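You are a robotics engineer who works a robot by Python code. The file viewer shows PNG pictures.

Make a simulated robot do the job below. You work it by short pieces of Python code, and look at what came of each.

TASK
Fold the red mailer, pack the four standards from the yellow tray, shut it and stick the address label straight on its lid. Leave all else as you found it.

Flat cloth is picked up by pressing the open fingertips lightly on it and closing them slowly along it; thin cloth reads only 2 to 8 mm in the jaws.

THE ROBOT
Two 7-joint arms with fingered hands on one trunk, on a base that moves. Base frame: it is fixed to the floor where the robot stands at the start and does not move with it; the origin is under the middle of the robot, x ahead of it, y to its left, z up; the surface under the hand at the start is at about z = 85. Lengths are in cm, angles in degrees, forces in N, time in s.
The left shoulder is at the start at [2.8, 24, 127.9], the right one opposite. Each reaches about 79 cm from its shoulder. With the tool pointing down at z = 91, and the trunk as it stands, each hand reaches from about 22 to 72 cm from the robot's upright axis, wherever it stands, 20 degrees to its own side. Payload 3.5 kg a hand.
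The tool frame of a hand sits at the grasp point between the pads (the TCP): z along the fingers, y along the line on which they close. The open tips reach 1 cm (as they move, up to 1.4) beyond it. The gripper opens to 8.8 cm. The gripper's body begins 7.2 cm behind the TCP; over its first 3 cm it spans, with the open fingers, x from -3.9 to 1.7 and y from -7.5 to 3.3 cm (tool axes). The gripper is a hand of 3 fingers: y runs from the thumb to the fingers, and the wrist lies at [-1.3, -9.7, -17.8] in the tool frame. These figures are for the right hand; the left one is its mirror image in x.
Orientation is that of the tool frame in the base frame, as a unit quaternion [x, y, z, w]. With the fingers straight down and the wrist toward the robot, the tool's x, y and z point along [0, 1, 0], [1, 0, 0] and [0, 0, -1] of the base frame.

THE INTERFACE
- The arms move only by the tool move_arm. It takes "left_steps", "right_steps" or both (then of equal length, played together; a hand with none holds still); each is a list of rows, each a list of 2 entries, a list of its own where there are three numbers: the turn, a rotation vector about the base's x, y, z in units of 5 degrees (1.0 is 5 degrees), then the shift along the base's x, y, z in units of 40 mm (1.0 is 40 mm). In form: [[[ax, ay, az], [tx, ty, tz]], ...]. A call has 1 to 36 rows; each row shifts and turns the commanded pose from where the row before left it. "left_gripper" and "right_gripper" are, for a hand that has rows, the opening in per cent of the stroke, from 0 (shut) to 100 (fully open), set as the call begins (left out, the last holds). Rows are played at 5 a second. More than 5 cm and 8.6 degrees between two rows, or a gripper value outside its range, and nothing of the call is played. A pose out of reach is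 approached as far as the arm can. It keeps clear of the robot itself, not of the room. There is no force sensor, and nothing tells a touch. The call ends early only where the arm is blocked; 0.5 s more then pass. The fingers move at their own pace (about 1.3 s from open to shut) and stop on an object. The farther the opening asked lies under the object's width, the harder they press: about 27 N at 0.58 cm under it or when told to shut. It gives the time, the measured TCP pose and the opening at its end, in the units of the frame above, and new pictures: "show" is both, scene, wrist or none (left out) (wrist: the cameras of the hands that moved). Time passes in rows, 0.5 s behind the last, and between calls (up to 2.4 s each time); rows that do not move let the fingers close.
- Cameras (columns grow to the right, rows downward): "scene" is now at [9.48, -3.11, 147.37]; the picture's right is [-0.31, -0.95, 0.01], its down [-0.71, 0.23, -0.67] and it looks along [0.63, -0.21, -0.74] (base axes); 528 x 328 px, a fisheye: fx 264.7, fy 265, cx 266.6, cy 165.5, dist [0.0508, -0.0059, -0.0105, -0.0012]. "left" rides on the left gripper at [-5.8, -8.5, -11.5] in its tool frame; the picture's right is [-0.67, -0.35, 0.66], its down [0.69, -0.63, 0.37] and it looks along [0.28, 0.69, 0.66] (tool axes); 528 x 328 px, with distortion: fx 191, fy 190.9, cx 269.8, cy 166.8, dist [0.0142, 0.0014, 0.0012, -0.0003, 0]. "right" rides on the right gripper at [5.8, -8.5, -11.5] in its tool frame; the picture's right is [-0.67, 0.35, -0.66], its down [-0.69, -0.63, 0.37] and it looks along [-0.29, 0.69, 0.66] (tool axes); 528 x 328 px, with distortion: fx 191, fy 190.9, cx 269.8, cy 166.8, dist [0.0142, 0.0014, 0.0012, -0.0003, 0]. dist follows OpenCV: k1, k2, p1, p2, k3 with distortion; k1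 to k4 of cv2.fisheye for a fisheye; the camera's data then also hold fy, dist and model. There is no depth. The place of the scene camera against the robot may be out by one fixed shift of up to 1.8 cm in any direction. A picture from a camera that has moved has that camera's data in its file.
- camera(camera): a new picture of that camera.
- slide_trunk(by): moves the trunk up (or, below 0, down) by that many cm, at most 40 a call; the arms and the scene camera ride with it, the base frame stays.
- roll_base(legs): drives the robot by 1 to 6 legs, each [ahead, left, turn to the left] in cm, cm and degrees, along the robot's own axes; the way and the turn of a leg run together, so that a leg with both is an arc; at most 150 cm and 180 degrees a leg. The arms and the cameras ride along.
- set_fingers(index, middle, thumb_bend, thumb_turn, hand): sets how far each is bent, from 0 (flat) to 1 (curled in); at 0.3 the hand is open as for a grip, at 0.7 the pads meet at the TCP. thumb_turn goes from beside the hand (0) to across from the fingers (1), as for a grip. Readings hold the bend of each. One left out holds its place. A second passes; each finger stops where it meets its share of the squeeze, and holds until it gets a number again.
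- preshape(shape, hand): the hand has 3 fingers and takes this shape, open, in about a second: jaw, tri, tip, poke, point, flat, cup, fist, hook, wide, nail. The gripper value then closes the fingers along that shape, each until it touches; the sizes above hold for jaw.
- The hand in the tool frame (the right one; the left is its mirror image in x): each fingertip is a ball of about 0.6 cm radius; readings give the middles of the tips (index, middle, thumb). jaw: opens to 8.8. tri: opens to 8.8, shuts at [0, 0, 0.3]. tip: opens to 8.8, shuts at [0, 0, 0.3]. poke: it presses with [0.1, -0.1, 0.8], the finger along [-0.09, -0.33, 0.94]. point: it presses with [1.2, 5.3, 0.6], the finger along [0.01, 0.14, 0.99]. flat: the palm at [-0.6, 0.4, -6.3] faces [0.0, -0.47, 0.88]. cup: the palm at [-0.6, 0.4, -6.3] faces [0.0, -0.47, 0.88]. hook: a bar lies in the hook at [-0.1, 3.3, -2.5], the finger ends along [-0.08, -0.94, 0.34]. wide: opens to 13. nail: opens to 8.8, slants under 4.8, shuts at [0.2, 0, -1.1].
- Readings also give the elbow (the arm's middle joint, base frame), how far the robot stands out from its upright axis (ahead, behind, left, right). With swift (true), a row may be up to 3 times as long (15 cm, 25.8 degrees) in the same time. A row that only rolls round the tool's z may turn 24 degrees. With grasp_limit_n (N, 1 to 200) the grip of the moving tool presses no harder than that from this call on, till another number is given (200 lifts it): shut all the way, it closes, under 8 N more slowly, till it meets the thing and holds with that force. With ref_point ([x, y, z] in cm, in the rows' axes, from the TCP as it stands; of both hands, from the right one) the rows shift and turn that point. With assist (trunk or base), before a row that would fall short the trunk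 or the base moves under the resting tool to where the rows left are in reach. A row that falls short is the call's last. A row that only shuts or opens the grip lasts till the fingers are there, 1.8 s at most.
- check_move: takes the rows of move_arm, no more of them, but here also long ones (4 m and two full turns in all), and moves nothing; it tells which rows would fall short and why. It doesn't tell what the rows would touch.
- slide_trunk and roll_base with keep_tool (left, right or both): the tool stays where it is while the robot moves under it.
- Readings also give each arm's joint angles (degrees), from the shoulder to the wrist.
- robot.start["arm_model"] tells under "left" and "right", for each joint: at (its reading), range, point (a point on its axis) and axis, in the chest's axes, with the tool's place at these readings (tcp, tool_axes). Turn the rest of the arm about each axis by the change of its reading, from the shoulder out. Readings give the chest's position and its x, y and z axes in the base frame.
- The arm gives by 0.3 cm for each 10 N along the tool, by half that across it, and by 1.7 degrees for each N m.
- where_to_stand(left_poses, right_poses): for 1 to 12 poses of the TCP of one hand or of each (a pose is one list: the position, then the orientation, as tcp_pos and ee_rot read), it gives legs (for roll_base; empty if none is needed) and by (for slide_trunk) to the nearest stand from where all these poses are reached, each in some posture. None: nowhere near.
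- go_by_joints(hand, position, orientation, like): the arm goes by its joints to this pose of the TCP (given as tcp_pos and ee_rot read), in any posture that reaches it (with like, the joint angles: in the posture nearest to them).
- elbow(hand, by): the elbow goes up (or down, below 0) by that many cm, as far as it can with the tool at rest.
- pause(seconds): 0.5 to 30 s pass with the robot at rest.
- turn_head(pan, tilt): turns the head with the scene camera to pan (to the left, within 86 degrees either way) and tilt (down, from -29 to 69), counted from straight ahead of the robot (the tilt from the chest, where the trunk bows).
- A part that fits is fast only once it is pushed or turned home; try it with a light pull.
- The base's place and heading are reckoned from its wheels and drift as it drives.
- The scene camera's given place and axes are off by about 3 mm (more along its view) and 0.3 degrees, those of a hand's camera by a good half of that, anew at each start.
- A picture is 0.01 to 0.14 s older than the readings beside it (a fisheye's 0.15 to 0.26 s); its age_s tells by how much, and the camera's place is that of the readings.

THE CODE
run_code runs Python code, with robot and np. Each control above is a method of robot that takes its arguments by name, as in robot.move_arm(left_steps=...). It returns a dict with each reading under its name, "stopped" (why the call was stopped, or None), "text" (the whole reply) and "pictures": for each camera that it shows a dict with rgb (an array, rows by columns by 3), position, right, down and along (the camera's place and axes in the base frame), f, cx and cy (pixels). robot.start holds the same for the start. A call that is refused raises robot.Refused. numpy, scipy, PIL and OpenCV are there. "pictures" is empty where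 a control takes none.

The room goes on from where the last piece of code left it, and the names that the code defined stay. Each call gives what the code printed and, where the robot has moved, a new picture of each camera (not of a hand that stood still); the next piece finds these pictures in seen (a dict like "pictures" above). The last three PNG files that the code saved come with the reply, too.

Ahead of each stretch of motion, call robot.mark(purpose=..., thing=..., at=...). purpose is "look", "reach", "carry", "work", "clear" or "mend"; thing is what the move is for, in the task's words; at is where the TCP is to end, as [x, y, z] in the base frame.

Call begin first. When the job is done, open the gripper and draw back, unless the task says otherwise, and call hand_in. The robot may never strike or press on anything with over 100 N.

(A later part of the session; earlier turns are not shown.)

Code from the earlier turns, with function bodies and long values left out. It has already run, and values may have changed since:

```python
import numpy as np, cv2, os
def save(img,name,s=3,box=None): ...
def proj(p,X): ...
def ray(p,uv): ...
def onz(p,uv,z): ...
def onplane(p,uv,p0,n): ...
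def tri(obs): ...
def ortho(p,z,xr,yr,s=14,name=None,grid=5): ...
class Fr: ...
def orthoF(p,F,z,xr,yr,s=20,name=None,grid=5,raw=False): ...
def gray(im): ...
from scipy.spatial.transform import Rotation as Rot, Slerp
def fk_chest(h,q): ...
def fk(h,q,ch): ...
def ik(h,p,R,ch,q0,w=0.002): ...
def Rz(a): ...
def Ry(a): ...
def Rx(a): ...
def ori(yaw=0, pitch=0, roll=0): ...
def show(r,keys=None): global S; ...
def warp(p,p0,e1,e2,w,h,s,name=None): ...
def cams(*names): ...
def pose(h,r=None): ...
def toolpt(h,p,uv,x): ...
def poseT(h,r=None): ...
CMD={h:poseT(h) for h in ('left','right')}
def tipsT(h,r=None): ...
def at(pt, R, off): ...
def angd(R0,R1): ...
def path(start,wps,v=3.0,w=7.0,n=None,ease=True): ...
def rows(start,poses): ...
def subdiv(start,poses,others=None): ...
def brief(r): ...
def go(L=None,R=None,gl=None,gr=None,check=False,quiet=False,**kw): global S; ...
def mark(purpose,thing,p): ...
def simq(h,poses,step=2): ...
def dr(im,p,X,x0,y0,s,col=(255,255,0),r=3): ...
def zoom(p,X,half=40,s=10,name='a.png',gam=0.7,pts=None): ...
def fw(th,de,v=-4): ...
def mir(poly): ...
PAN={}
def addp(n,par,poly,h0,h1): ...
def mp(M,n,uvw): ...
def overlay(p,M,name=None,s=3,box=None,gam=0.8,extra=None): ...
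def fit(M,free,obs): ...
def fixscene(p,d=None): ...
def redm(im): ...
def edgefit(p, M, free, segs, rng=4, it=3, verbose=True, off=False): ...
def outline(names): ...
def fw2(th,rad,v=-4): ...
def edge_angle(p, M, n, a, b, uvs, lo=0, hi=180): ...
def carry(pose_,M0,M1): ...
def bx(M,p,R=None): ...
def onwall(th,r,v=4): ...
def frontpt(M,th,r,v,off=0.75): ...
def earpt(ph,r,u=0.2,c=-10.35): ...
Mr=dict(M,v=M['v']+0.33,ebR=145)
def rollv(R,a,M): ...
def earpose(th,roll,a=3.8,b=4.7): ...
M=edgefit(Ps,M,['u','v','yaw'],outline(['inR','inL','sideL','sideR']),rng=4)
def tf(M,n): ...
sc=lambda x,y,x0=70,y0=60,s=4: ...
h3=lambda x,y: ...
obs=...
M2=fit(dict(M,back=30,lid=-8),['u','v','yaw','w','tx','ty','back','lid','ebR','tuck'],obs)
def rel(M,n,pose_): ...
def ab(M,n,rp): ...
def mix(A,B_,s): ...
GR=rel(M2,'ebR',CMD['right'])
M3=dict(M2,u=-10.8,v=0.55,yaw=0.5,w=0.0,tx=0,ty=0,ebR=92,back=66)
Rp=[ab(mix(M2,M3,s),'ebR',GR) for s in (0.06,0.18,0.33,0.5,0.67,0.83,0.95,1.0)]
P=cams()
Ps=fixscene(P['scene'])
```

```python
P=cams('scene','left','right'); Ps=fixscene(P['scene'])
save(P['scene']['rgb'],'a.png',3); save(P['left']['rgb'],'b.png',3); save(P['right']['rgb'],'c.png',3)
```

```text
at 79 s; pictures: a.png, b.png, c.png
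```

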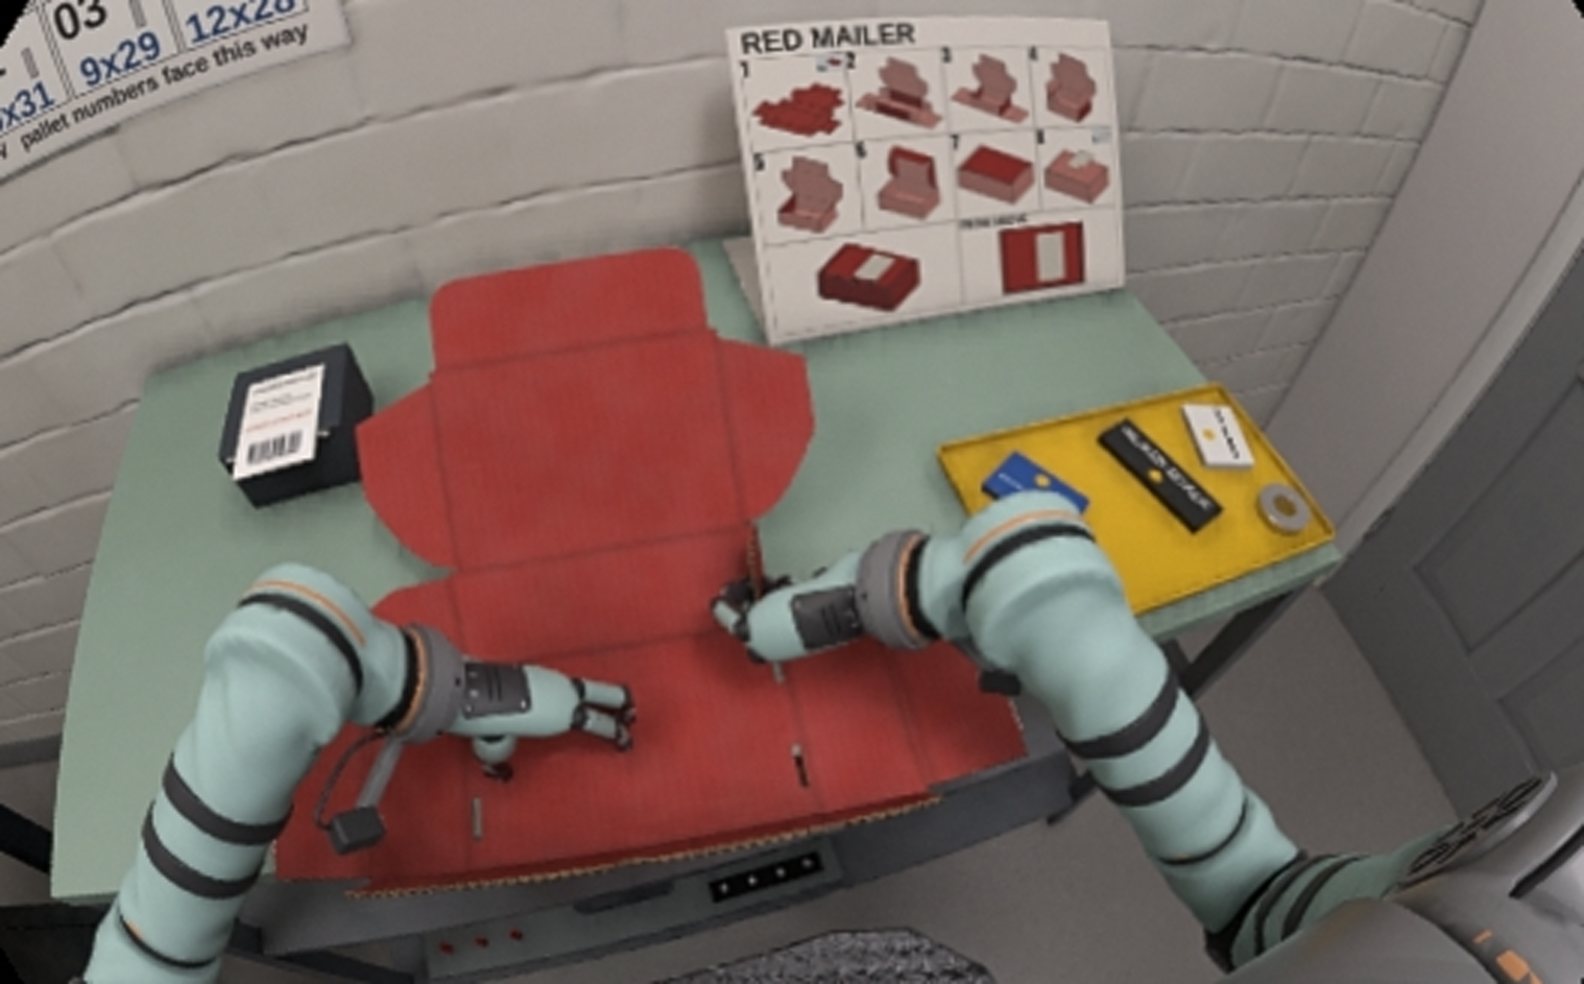

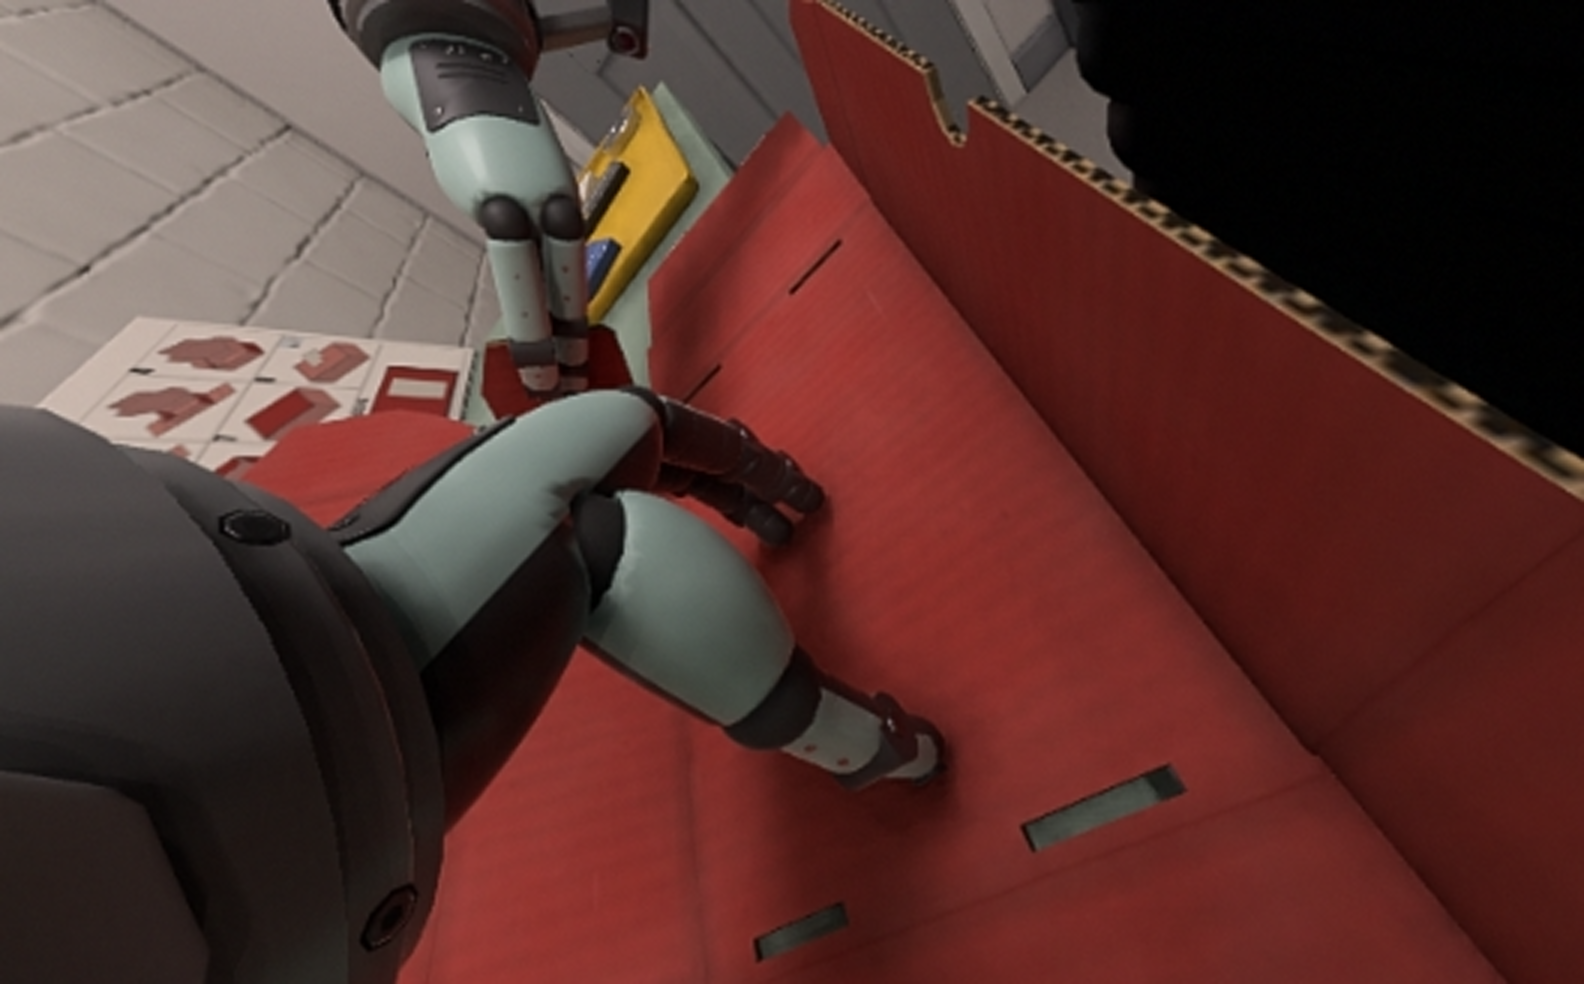

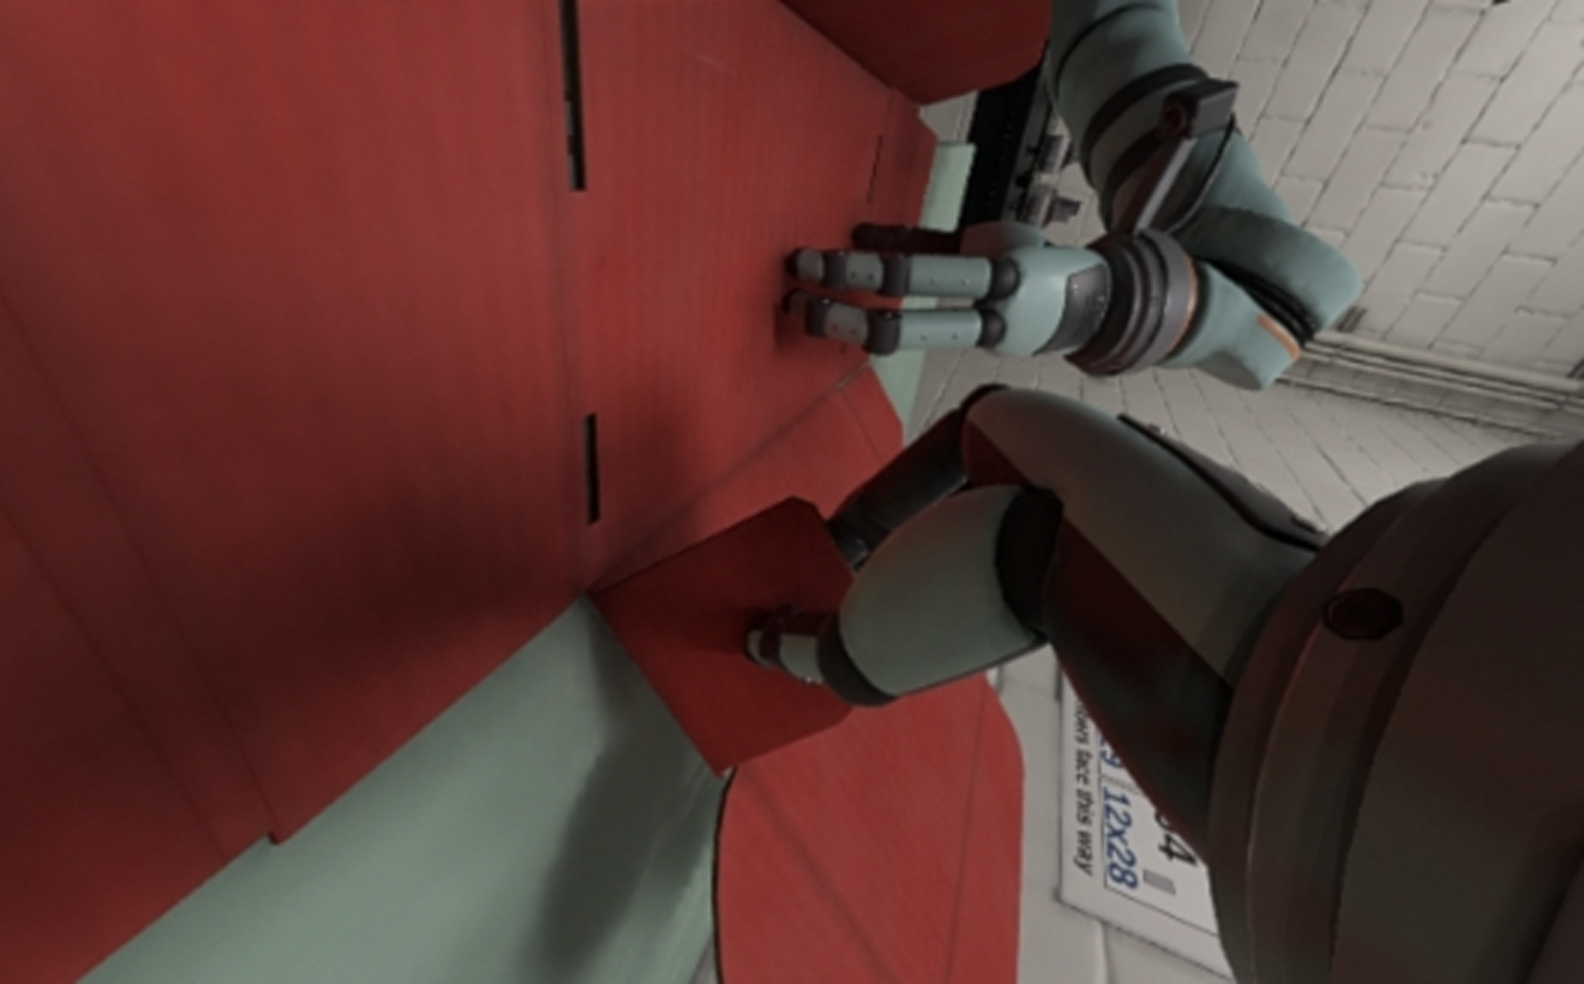

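```python
Pr,Pl=P['right'],P['left']
obs=[(Pr,'base',(2.45,-10.975),h3(590,414)),(Pr,'base',(5.45,-10.975),h3(594,521)),(Pr,'base',(-2.45,-10.975),h3(577,189)),
(Pr,'sideR',(7.55,-18.75),h3(278,843)),(Pr,'ebR',(14.35,-11.3),h3(720,778)),(Pr,'ebR',(7.75,-17.9),h3(795,497)),(Pr,'ebR',(8.1,-18.3),h3(812,505)),
(Pl,'base',(-2.45,10.975),h3(1027,838)),(Pl,'base',(-5.45,10.975),h3(1179,778)),(Pl,'base',(2.45,10.975),h3(845,915)),(Pl,'base',(5.45,10.975),h3(756,951)),
(Pl,'base',(-2.45,-10.975),h3(791,292)),(Pl,'base',(-5.45,-10.975),h3(840,241)),
(Ps,'lid',(29.15,10.4),h3(433,373)),(Ps,'lid',(29.15,-10.4),h3(714,330)),(Ps,'flR',(26.2,-16.6),h3(804,354)),(Ps,'flL',(26.2,16.6),h3(356,428)),(Ps,'lid',(14.6,10.4),h3(455,570))]
M4=fit(dict(M2,back=42),['u','v','yaw','w','tx','ty','back','lid','ebR'],obs)
overlay(Ps,M4,'a.png',3); overlay(Pl,M4,'b.png',3); overlay(Pr,M4,'c.png',3)
for h in ('left','right'): print(h,poseT(h)[0],tipsT(h).round(2))
print(rel(M4,'ebR',poseT('right'))[0], (tipsT('right')-tf(M4,'ebR')[1])@tf(M4,'ebR')[0])
```

```text
{'u': -11.9, 'v': 0.6, 'yaw': -4.82, 'w': 0.23, 'tx': 0.05, 'ty': 0.66, 'back': 41.67, 'lid': -2.15, 'ebR': 102.56} res [-1.2  1.9 -1.1  1.6 -0.4 -1.4 -1.3  2.9 -0.5 -0.3 -0.9  0.4  0.5 -0.6  1.8  1.2  2.5  0.  -0.7  2.1 -1.2  3.  -1.4 -1.4 -1.3 -2.  -0.3 -0.3  0.1 -0.7 -0.
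  0.9  0.6 -0.4  2.   0.9]
left [-11.69   5.33   1.23] [[-11.92   1.18   0.92]
 [-10.43   1.31   0.94]
 [-11.97   9.51   0.89]]
right [ -6.09 -10.06   5.45] [[ -5.99  -9.78   5.13]
 [ -5.44  -9.63   6.03]
 [ -5.61 -10.89   5.51]]
[ 10.3  -15.91   0.18] [[ 10.15 -15.68   0.53]
 [ 11.14 -16.05   0.64]
 [ 10.75 -15.43  -0.52]]
at 79 s; pictures: a.png, b.png, c.png
```

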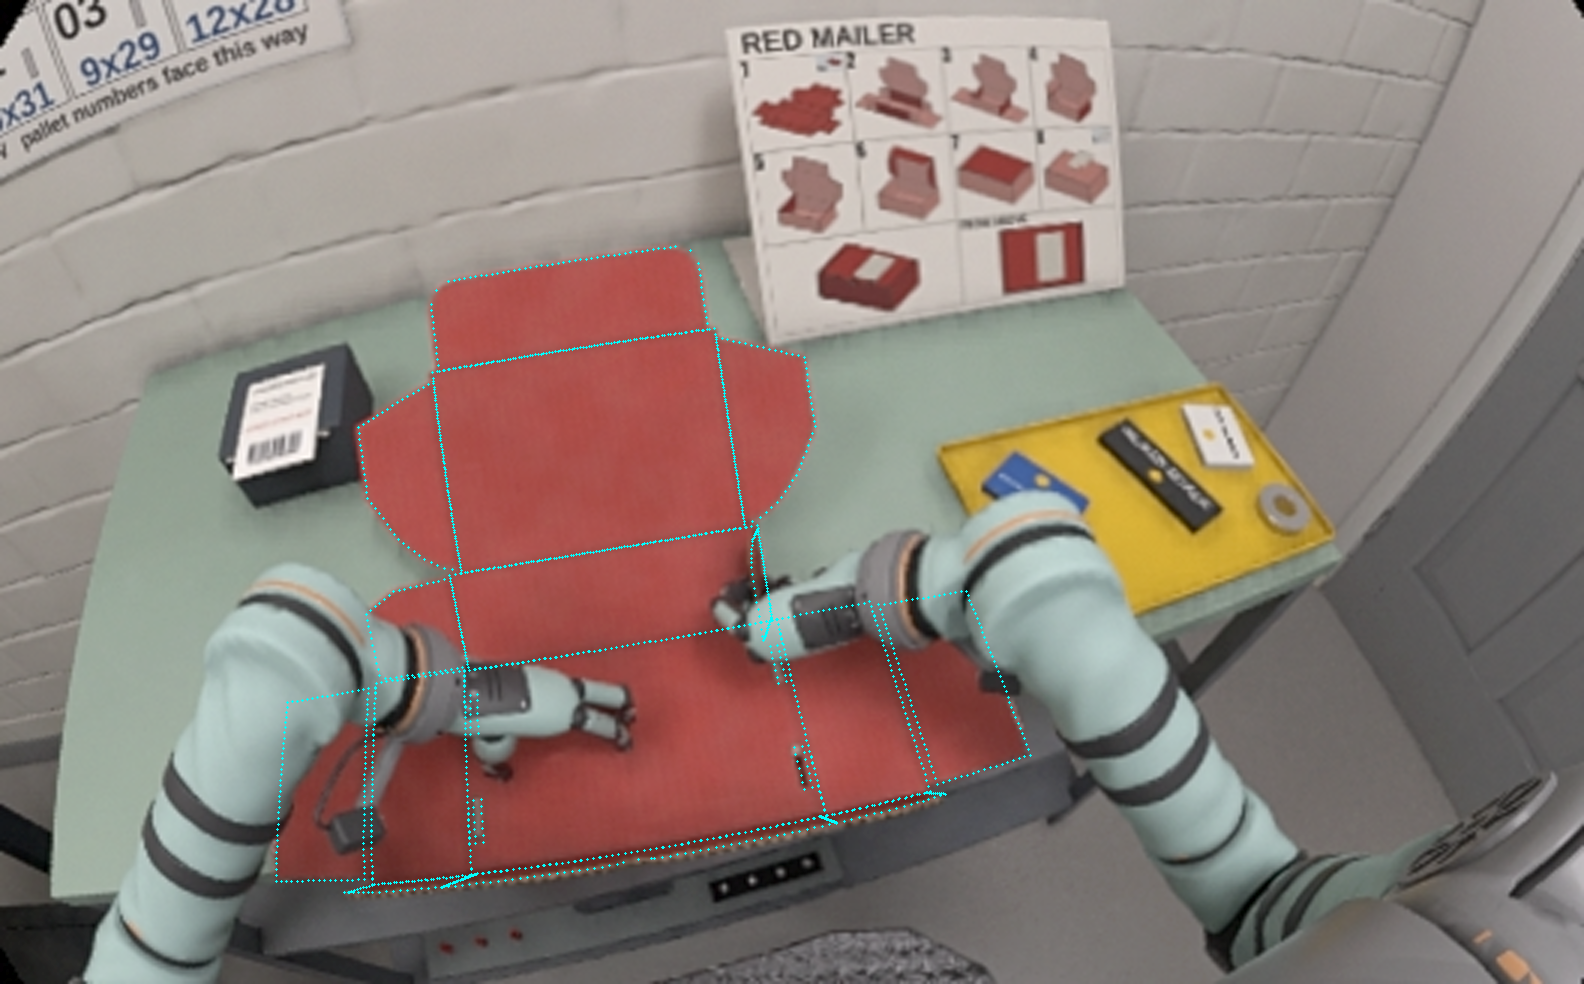

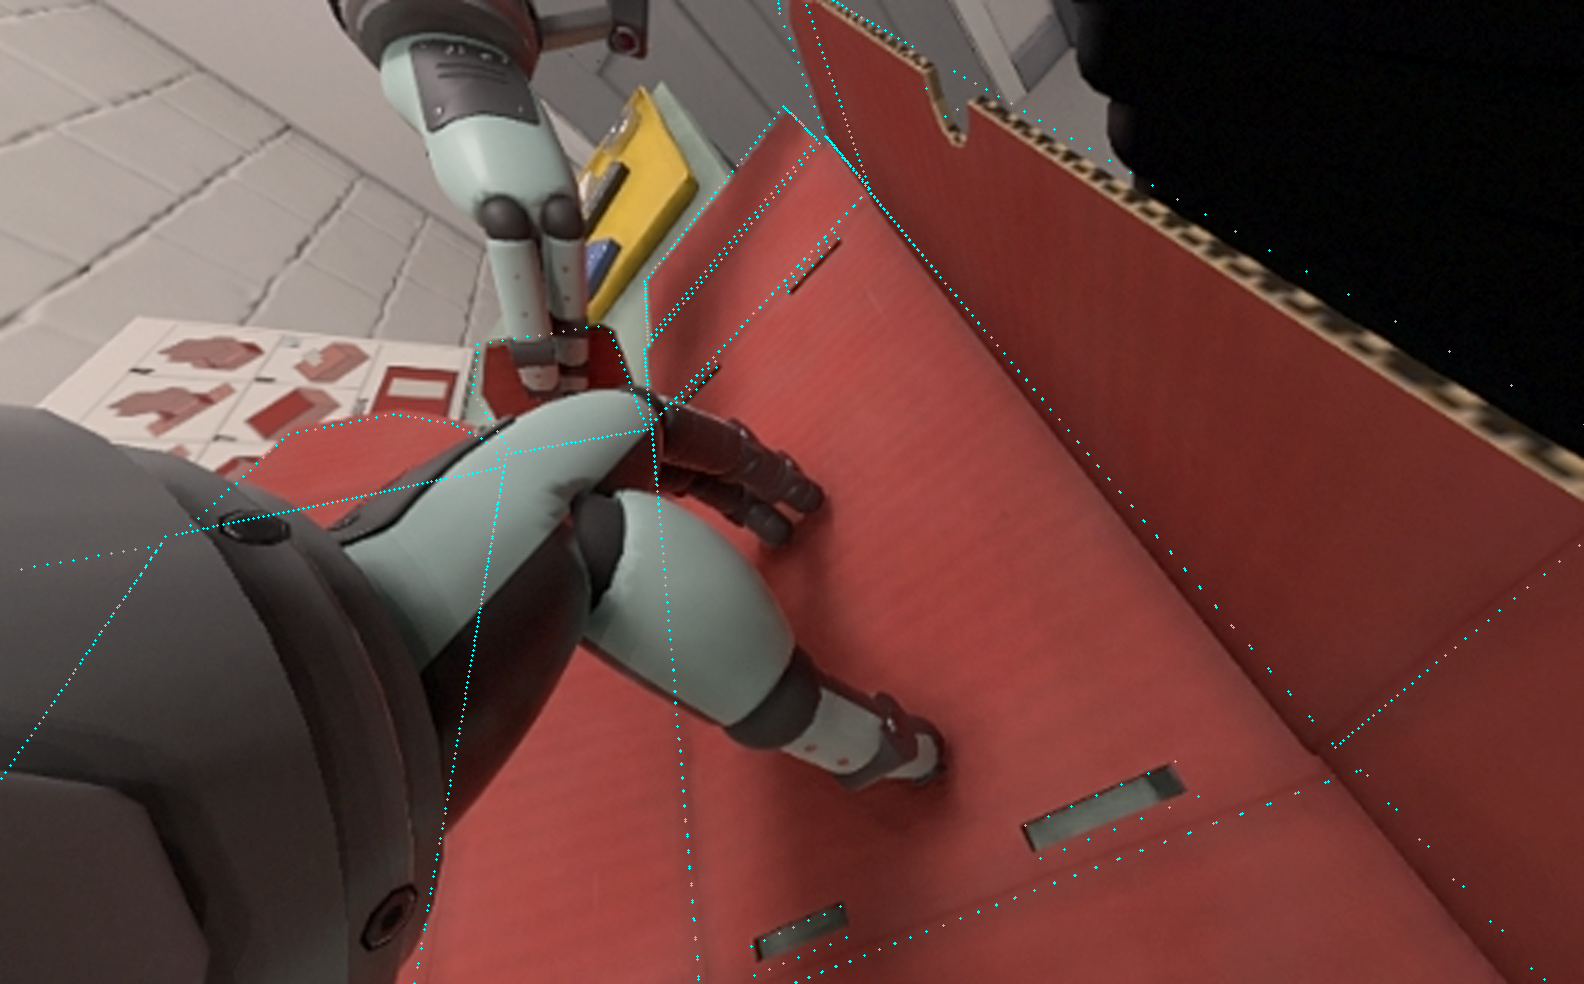

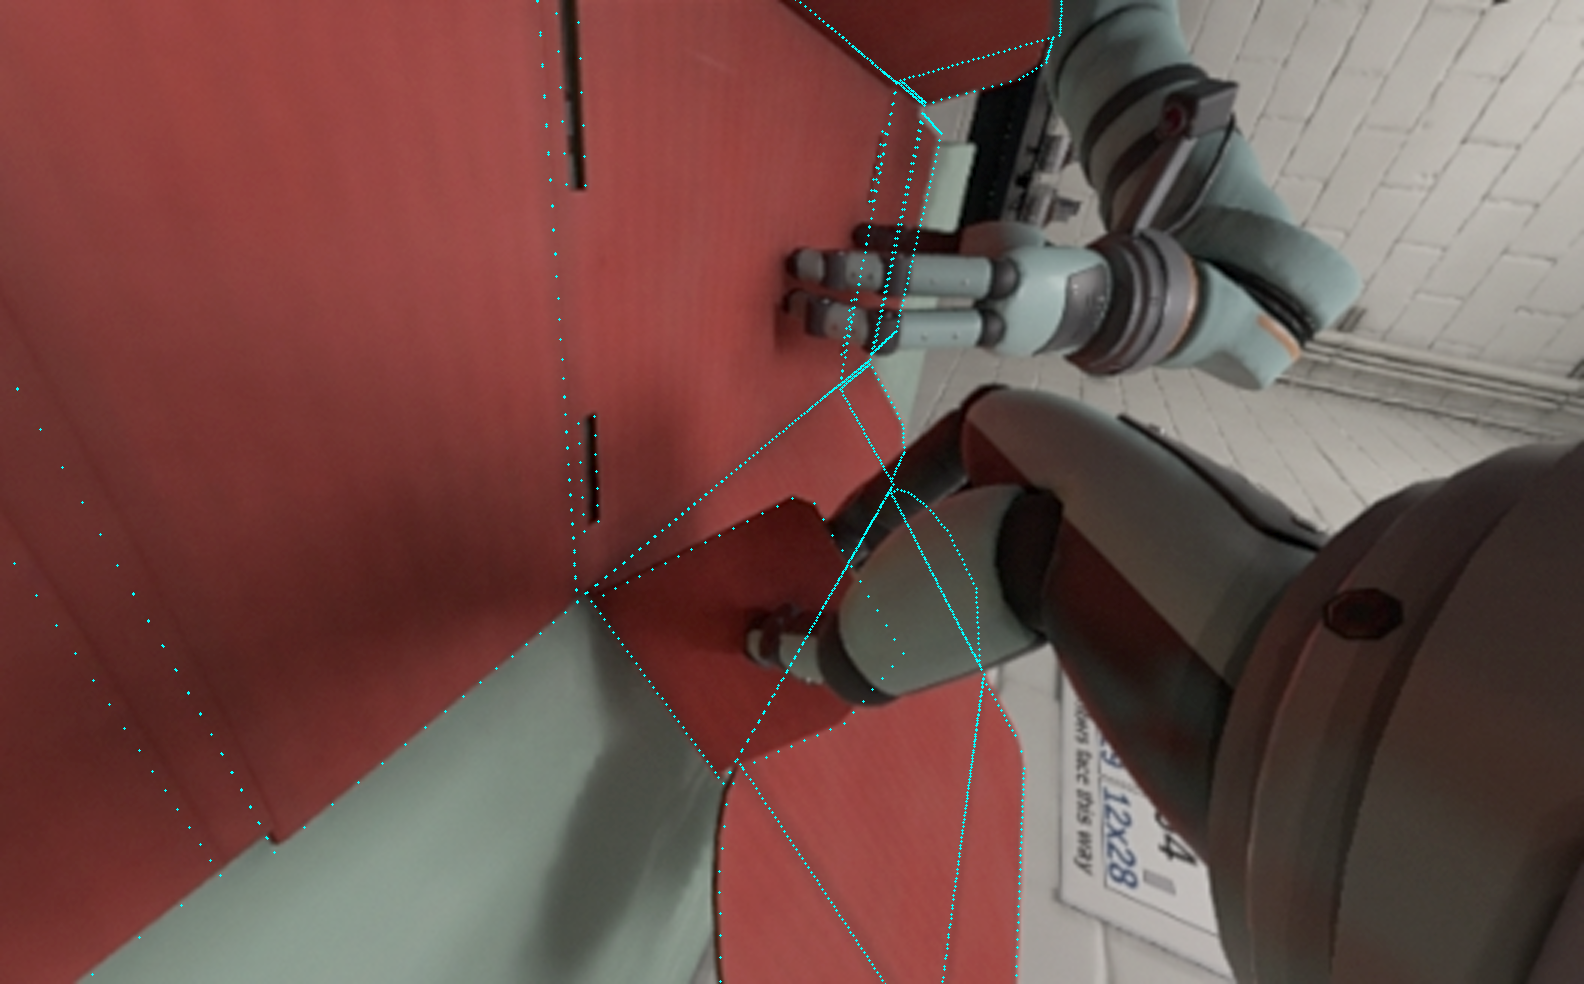

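```python
M4f=dict(M4,w=0.1,tx=0,ty=0)
def ibx(M,p): return Rz(-M['yaw'])@(np.array(p,float)-np.array([M['u'],M['v'],0]))
pr,Rr=poseT('right'); PIN=np.array([0,0,0.3])
q=ibx(M4f,pr+Rr@PIN); qc=ibx(M4f,CMD['right'][0]+CMD['right'][1]@PIN)
hq=np.array([7.5,0.25])
r0=np.hypot(q[0]-hq[0],q[2]-hq[1]); a0=np.degrees(np.arctan2(q[2]-hq[1],q[0]-hq[0]))
print(q,qc,r0,a0)
BIAS=np.array([0.2,0,-0.15])
R0=CMD['right'][1]
def pinchpose(back,dr,unroll,v=None):
    a=np.radians(a0+back-41.7); r=r0+dr
    pt=bx(M4f,[hq[0]+r*np.cos(a),qc[1] if v is None else v,hq[1]+r*np.sin(a)])+BIAS
    return at(pt,rollv(R0,-unroll,M4f),PIN)
wps=[pinchpose(b,-0.38,(b-41.7)*0.3) for b in (48,55,62,68)]
seq=path(CMD['right'],wps,n=6)
for p,R in seq: print(p,(p+R@[5.8,-8.5,-11.5]).round(1))
mark('work','red mailer: back wall up',seq[-1][0])
go(R=seq)
P=cams(); Ps=fixscene(P['scene'])
M5=dict(M4f,back=68)
overlay(Ps,M5,'a.png',3); overlay(P['right'],M5,'c.png',2)
```

```text
[  6.91 -10.08   5.25] [ 7.05 -9.93  4.76] 5.038499219419818 96.77567606902744
[-6.12 -9.9   4.9 ] [-16.9 -20.3   8.5]
[-6.42 -9.87  4.82] [-17.1 -20.3   8.6]
[-6.85 -9.83  4.69] [-17.4 -20.3   8.8]
[-7.27 -9.8   4.52] [-17.7 -20.3   8.9]
[-7.58 -9.77  4.36] [-17.9 -20.3   9. ]
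[-7.79 -9.75  4.23] [-18.1 -20.2   9. ]
t 81.3 stopped: None
left tcp [-11.71   5.23   1.27] err [-0.11 -0.07  0.77] ang 0.7 gap 6.98 q [  27.   28.  -32.  121.   90. -102.    4.]
    tips [[-11.95, 1.08, 0.95], [-10.54, 1.17, 0.97], [-11.98, 9.41, 0.94]] bend [0.38, 0.38, 0.39, 0.98]
right tcp [ -7.7  -10.07   4.82] err [ 0.09 -0.31  0.59] ang 0.7 gap 0.02 q [  7.  23. -15. 135.  73. -90. -48.]
    tips [[-7.98, -10.01, 4.31], [-7.02, -9.95, 5.46], [-7.18, -11.23, 4.65]] bend [0.7, 0.73, 0.66, 1.0]
at 81 s; pictures: scene, right, a.png, c.png
```

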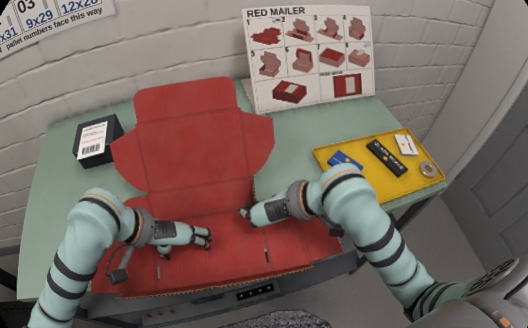

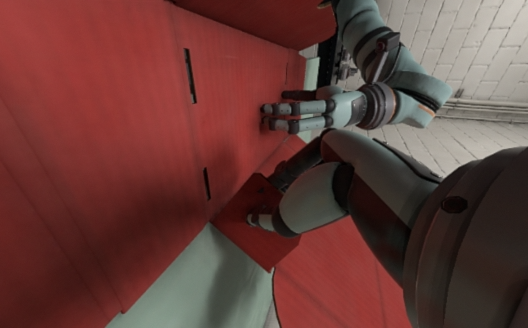

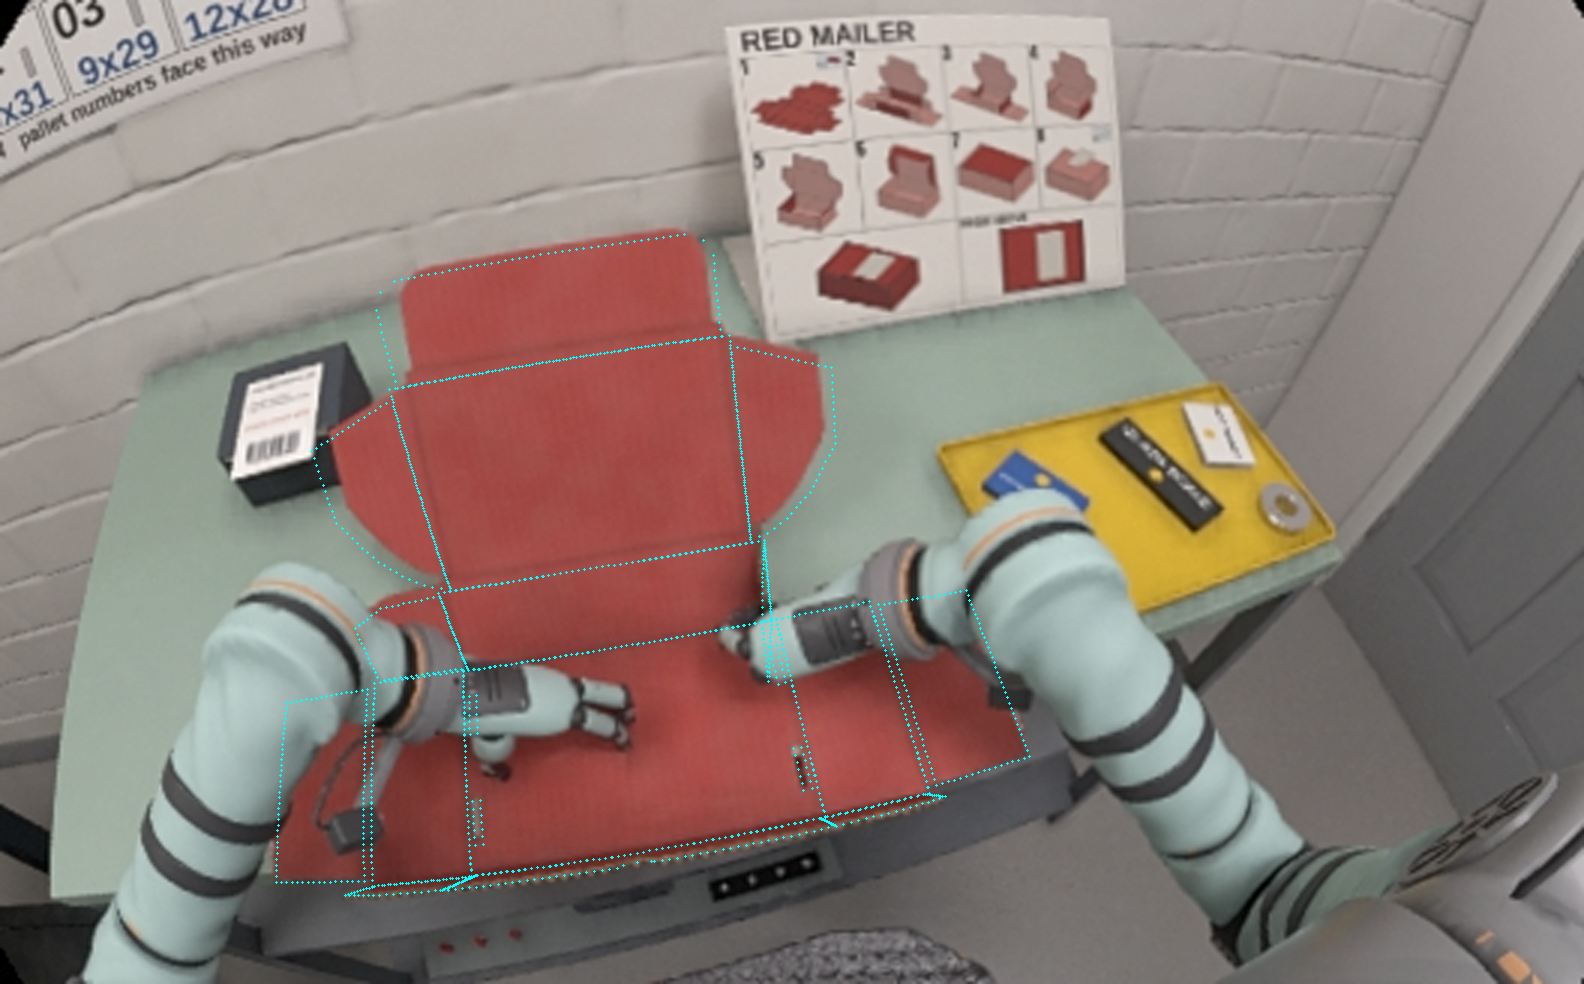

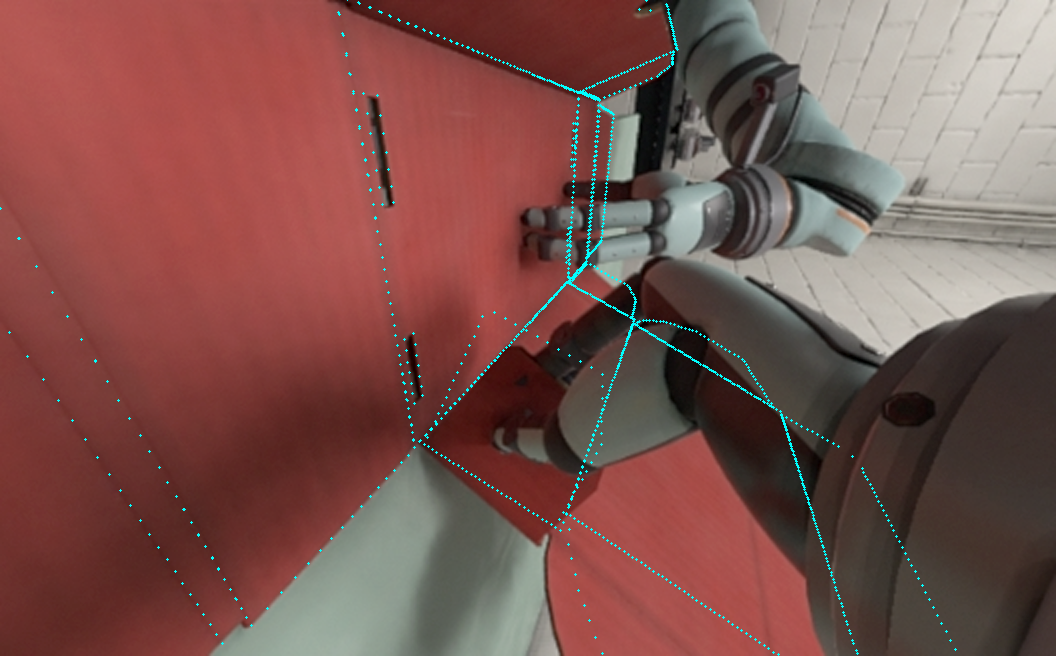

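```python
Pr,Pl=P['right'],P['left']
h2=lambda x,y:((x+.5)/2-.5,(y+.5)/2-.5)
obs=[(Pr,'ebR',(14.35,-11.3),h2(540,545)),(Pr,'ebR',(7.75,-17.9),h2(512,346)),
(Ps,'lid',(29.15,10.4),h3(409,372)),(Ps,'lid',(29.15,-10.4),h3(723,323)),(Ps,'flR',(26.2,-16.6),h3(816,351)),(Ps,'flL',(26.2,16.6),h3(328,430))]
M5=fit(dict(M4,back=55),['back','lid','ebR'],obs)
print((tipsT('right')-tf(M5,'ebR')[1])@tf(M5,'ebR')[0])
overlay(Pr,M5,'a.png',6,(170,100,380,300),gam=0.6,extra=tipsT('right')); overlay(Pl,M5,'b.png',8,(120,60,280,190),gam=0.6,extra=tipsT('right'))
```

```text
{'back': 54.94, 'lid': 0.76, 'ebR': 98.33} res [-1.4 -1.  -0.3 -0.3 -0.6 -0.2 -0.8 -0.4  0.4  1.   1.   0.5]
[[  9.22 -15.97   0.39]
 [ 10.71 -15.89   0.54]
 [ 10.02 -15.28  -0.66]]
at 81 s; pictures: a.png, b.png
```

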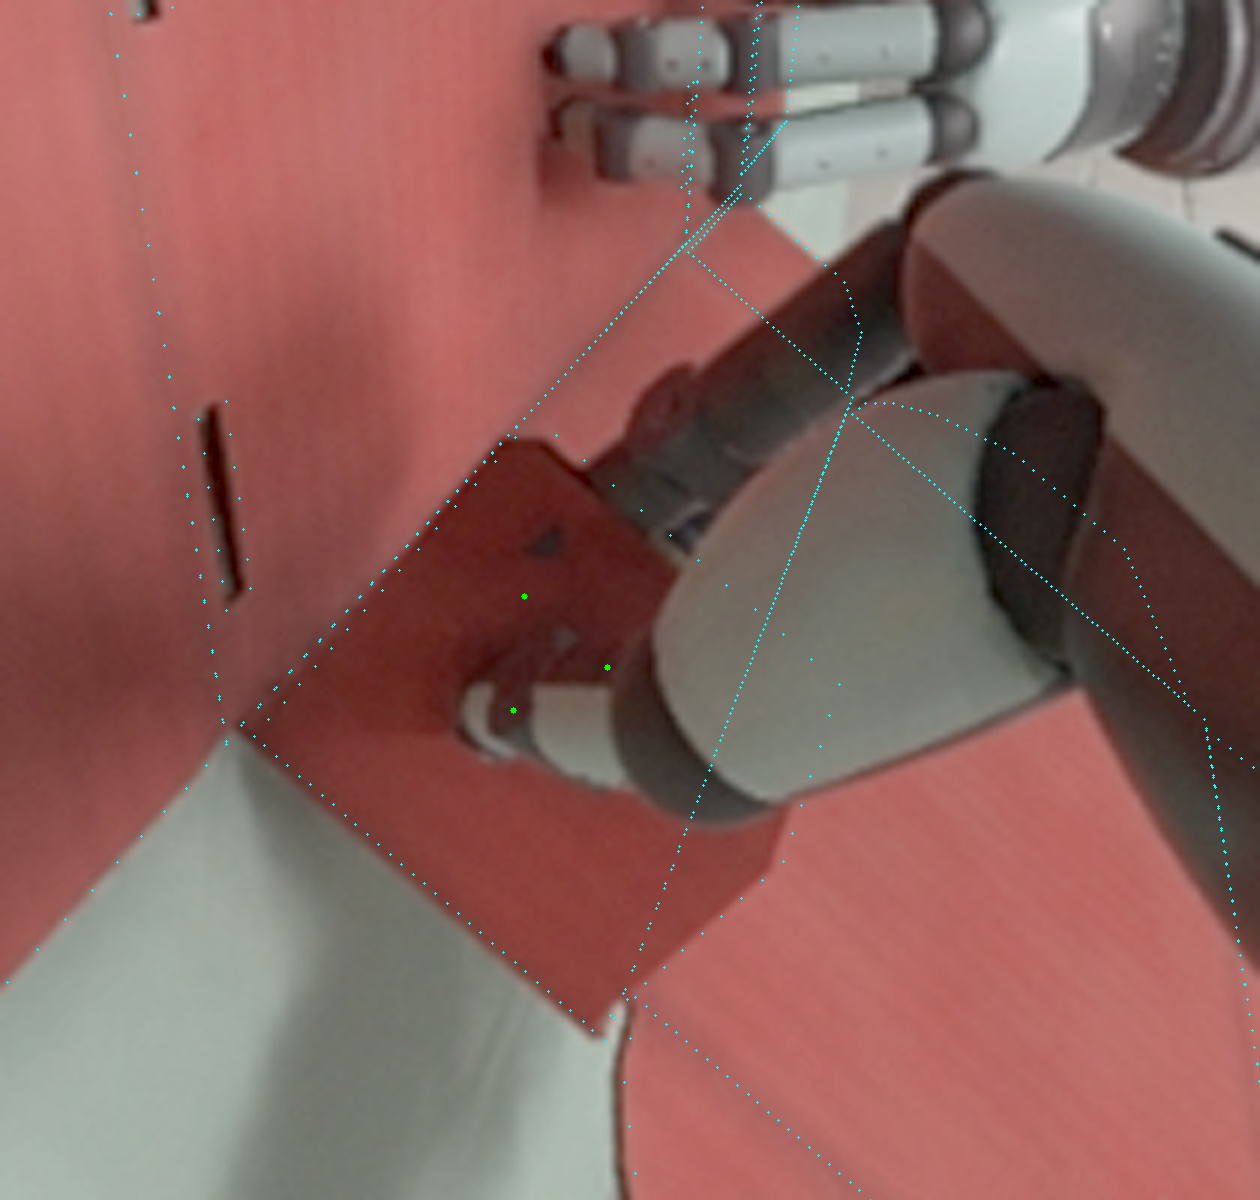

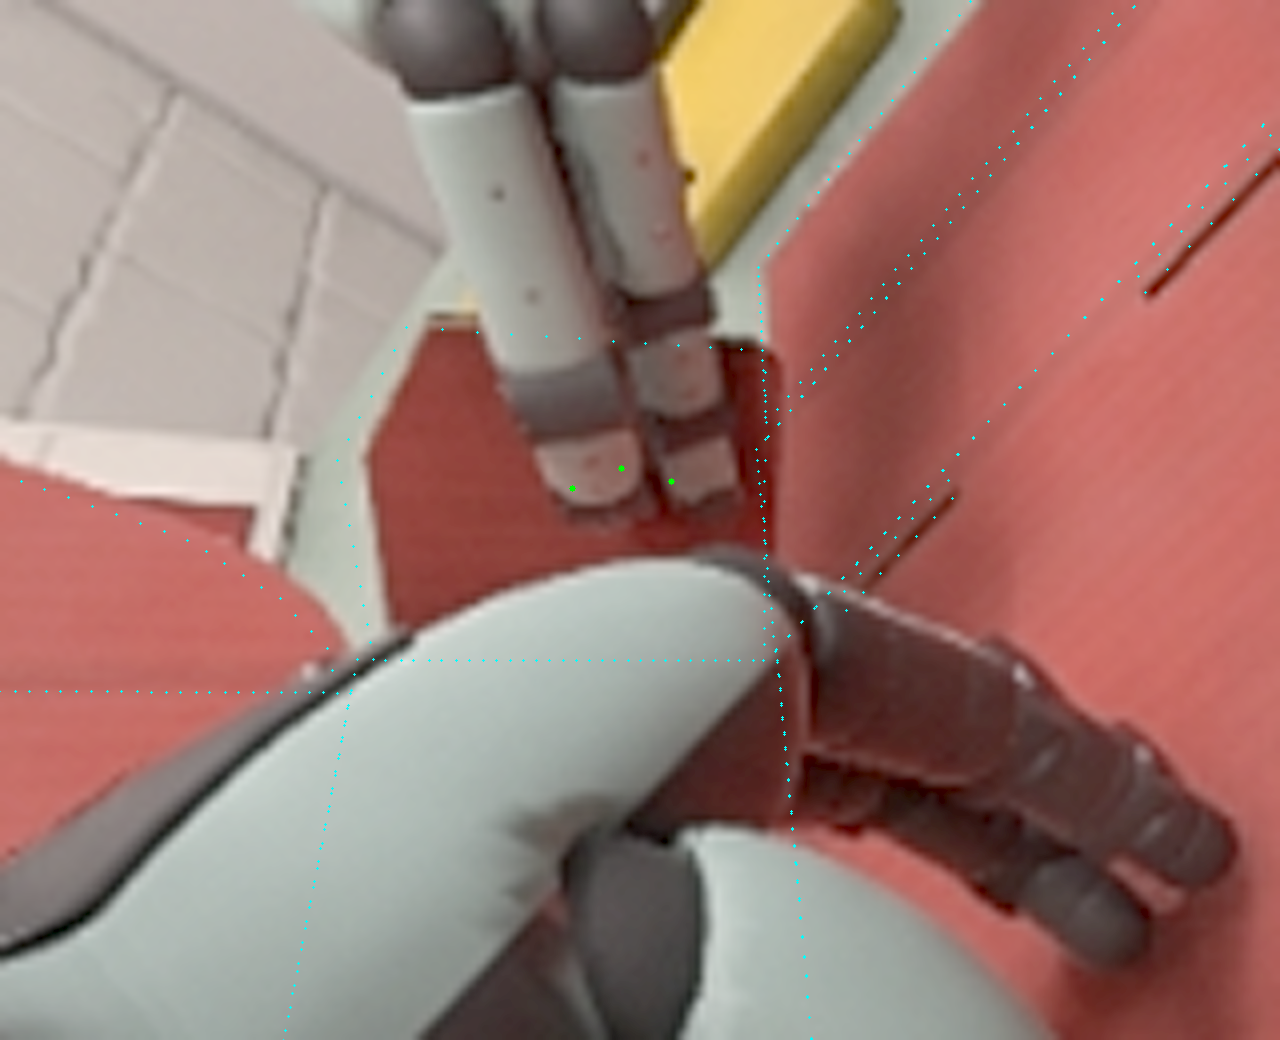

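```python
pr,Rr=poseT('right')
q=ibx(M4f,pr+Rr@PIN); qc=ibx(M4f,CMD['right'][0]+CMD['right'][1]@PIN)
r0=np.hypot(q[0]-hq[0],q[2]-hq[1]); a0=np.degrees(np.arctan2(q[2]-hq[1],q[0]-hq[0]))
print(q,qc,r0,a0)
R0=CMD['right'][1]
def pinchpose(back,dr,roll,v):
    a=np.radians(a0+back-55); r=r0+dr
    pt=bx(M4f,[hq[0]+r*np.cos(a),v,hq[1]+r*np.sin(a)])+BIAS
    return at(pt,rollv(R0,roll,M4f),PIN)
wps=[pinchpose(b,-0.2,(b-60)*0.23,qc[1]-0.2*min(1,(b-60)/15)) for b in (66,74,82,90,98)]
seq=[CMD['right']]*2+path(CMD['right'],wps,n=8)
for p,R in seq: print(p,(p+R@[5.8,-8.5,-11.5]).round(1))
mark('work','red mailer: back wall up',seq[-1][0])
go(R=seq,gr=0,grasp_limit_n=25)
P=cams(); Ps=fixscene(P['scene'])
M6=dict(M4f,back=88,ebR=98,lid=0)
overlay(Ps,M6,'a.png',3); overlay(P['right'],M6,'c.png',3)
```

```text
[  5.28 -10.22   4.6 ] [ 5.16 -9.92  4.  ] 4.881835851494107 117.09018559203663
[-7.79 -9.75  4.23] [-18.1 -20.2   9. ]
[-7.79 -9.75  4.23] [-18.1 -20.2   9. ]
[-7.98 -9.77  4.12] [-18.3 -20.3   8.7]
[-8.23 -9.8   3.94] [-18.6 -20.3   8.4]
[-8.57 -9.85  3.64] [-19.1 -20.3   7.9]
[-8.92 -9.84  3.25] [-19.5 -20.3   7.3]
[-9.22 -9.82  2.83] [-19.9 -20.3   6.6]
[-9.44 -9.8   2.45] [-20.2 -20.2   6. ]
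[-9.59 -9.79  2.14] [-20.4 -20.2   5.5]
[-9.69 -9.78  1.89] [-20.6 -20.2   5.2]
t 83.8 stopped: None
left tcp [-11.6    5.28   1.26] err [-0.   -0.02  0.76] ang 0.7 gap 7.14 q [  27.   28.  -32.  121.   90. -102.    4.]
    tips [[-11.82, 1.13, 0.93], [-10.42, 1.23, 0.95], [-11.84, 9.42, 0.94]] bend [0.38, 0.38, 0.38, 0.98]
right tcp [ -9.82 -10.07   2.37] err [-0.13 -0.29  0.48] ang 0.5 gap 0.02 q [ -4.  20. -17. 137.  62. -78. -66.]
    tips [[-9.91, -9.97, 1.81], [-9.31, -9.93, 3.17], [-9.69, -10.85, 2.12]] bend [0.7, 0.73, 0.68, 1.0]
at 84 s; pictures: scene, right, a.png, c.png
```

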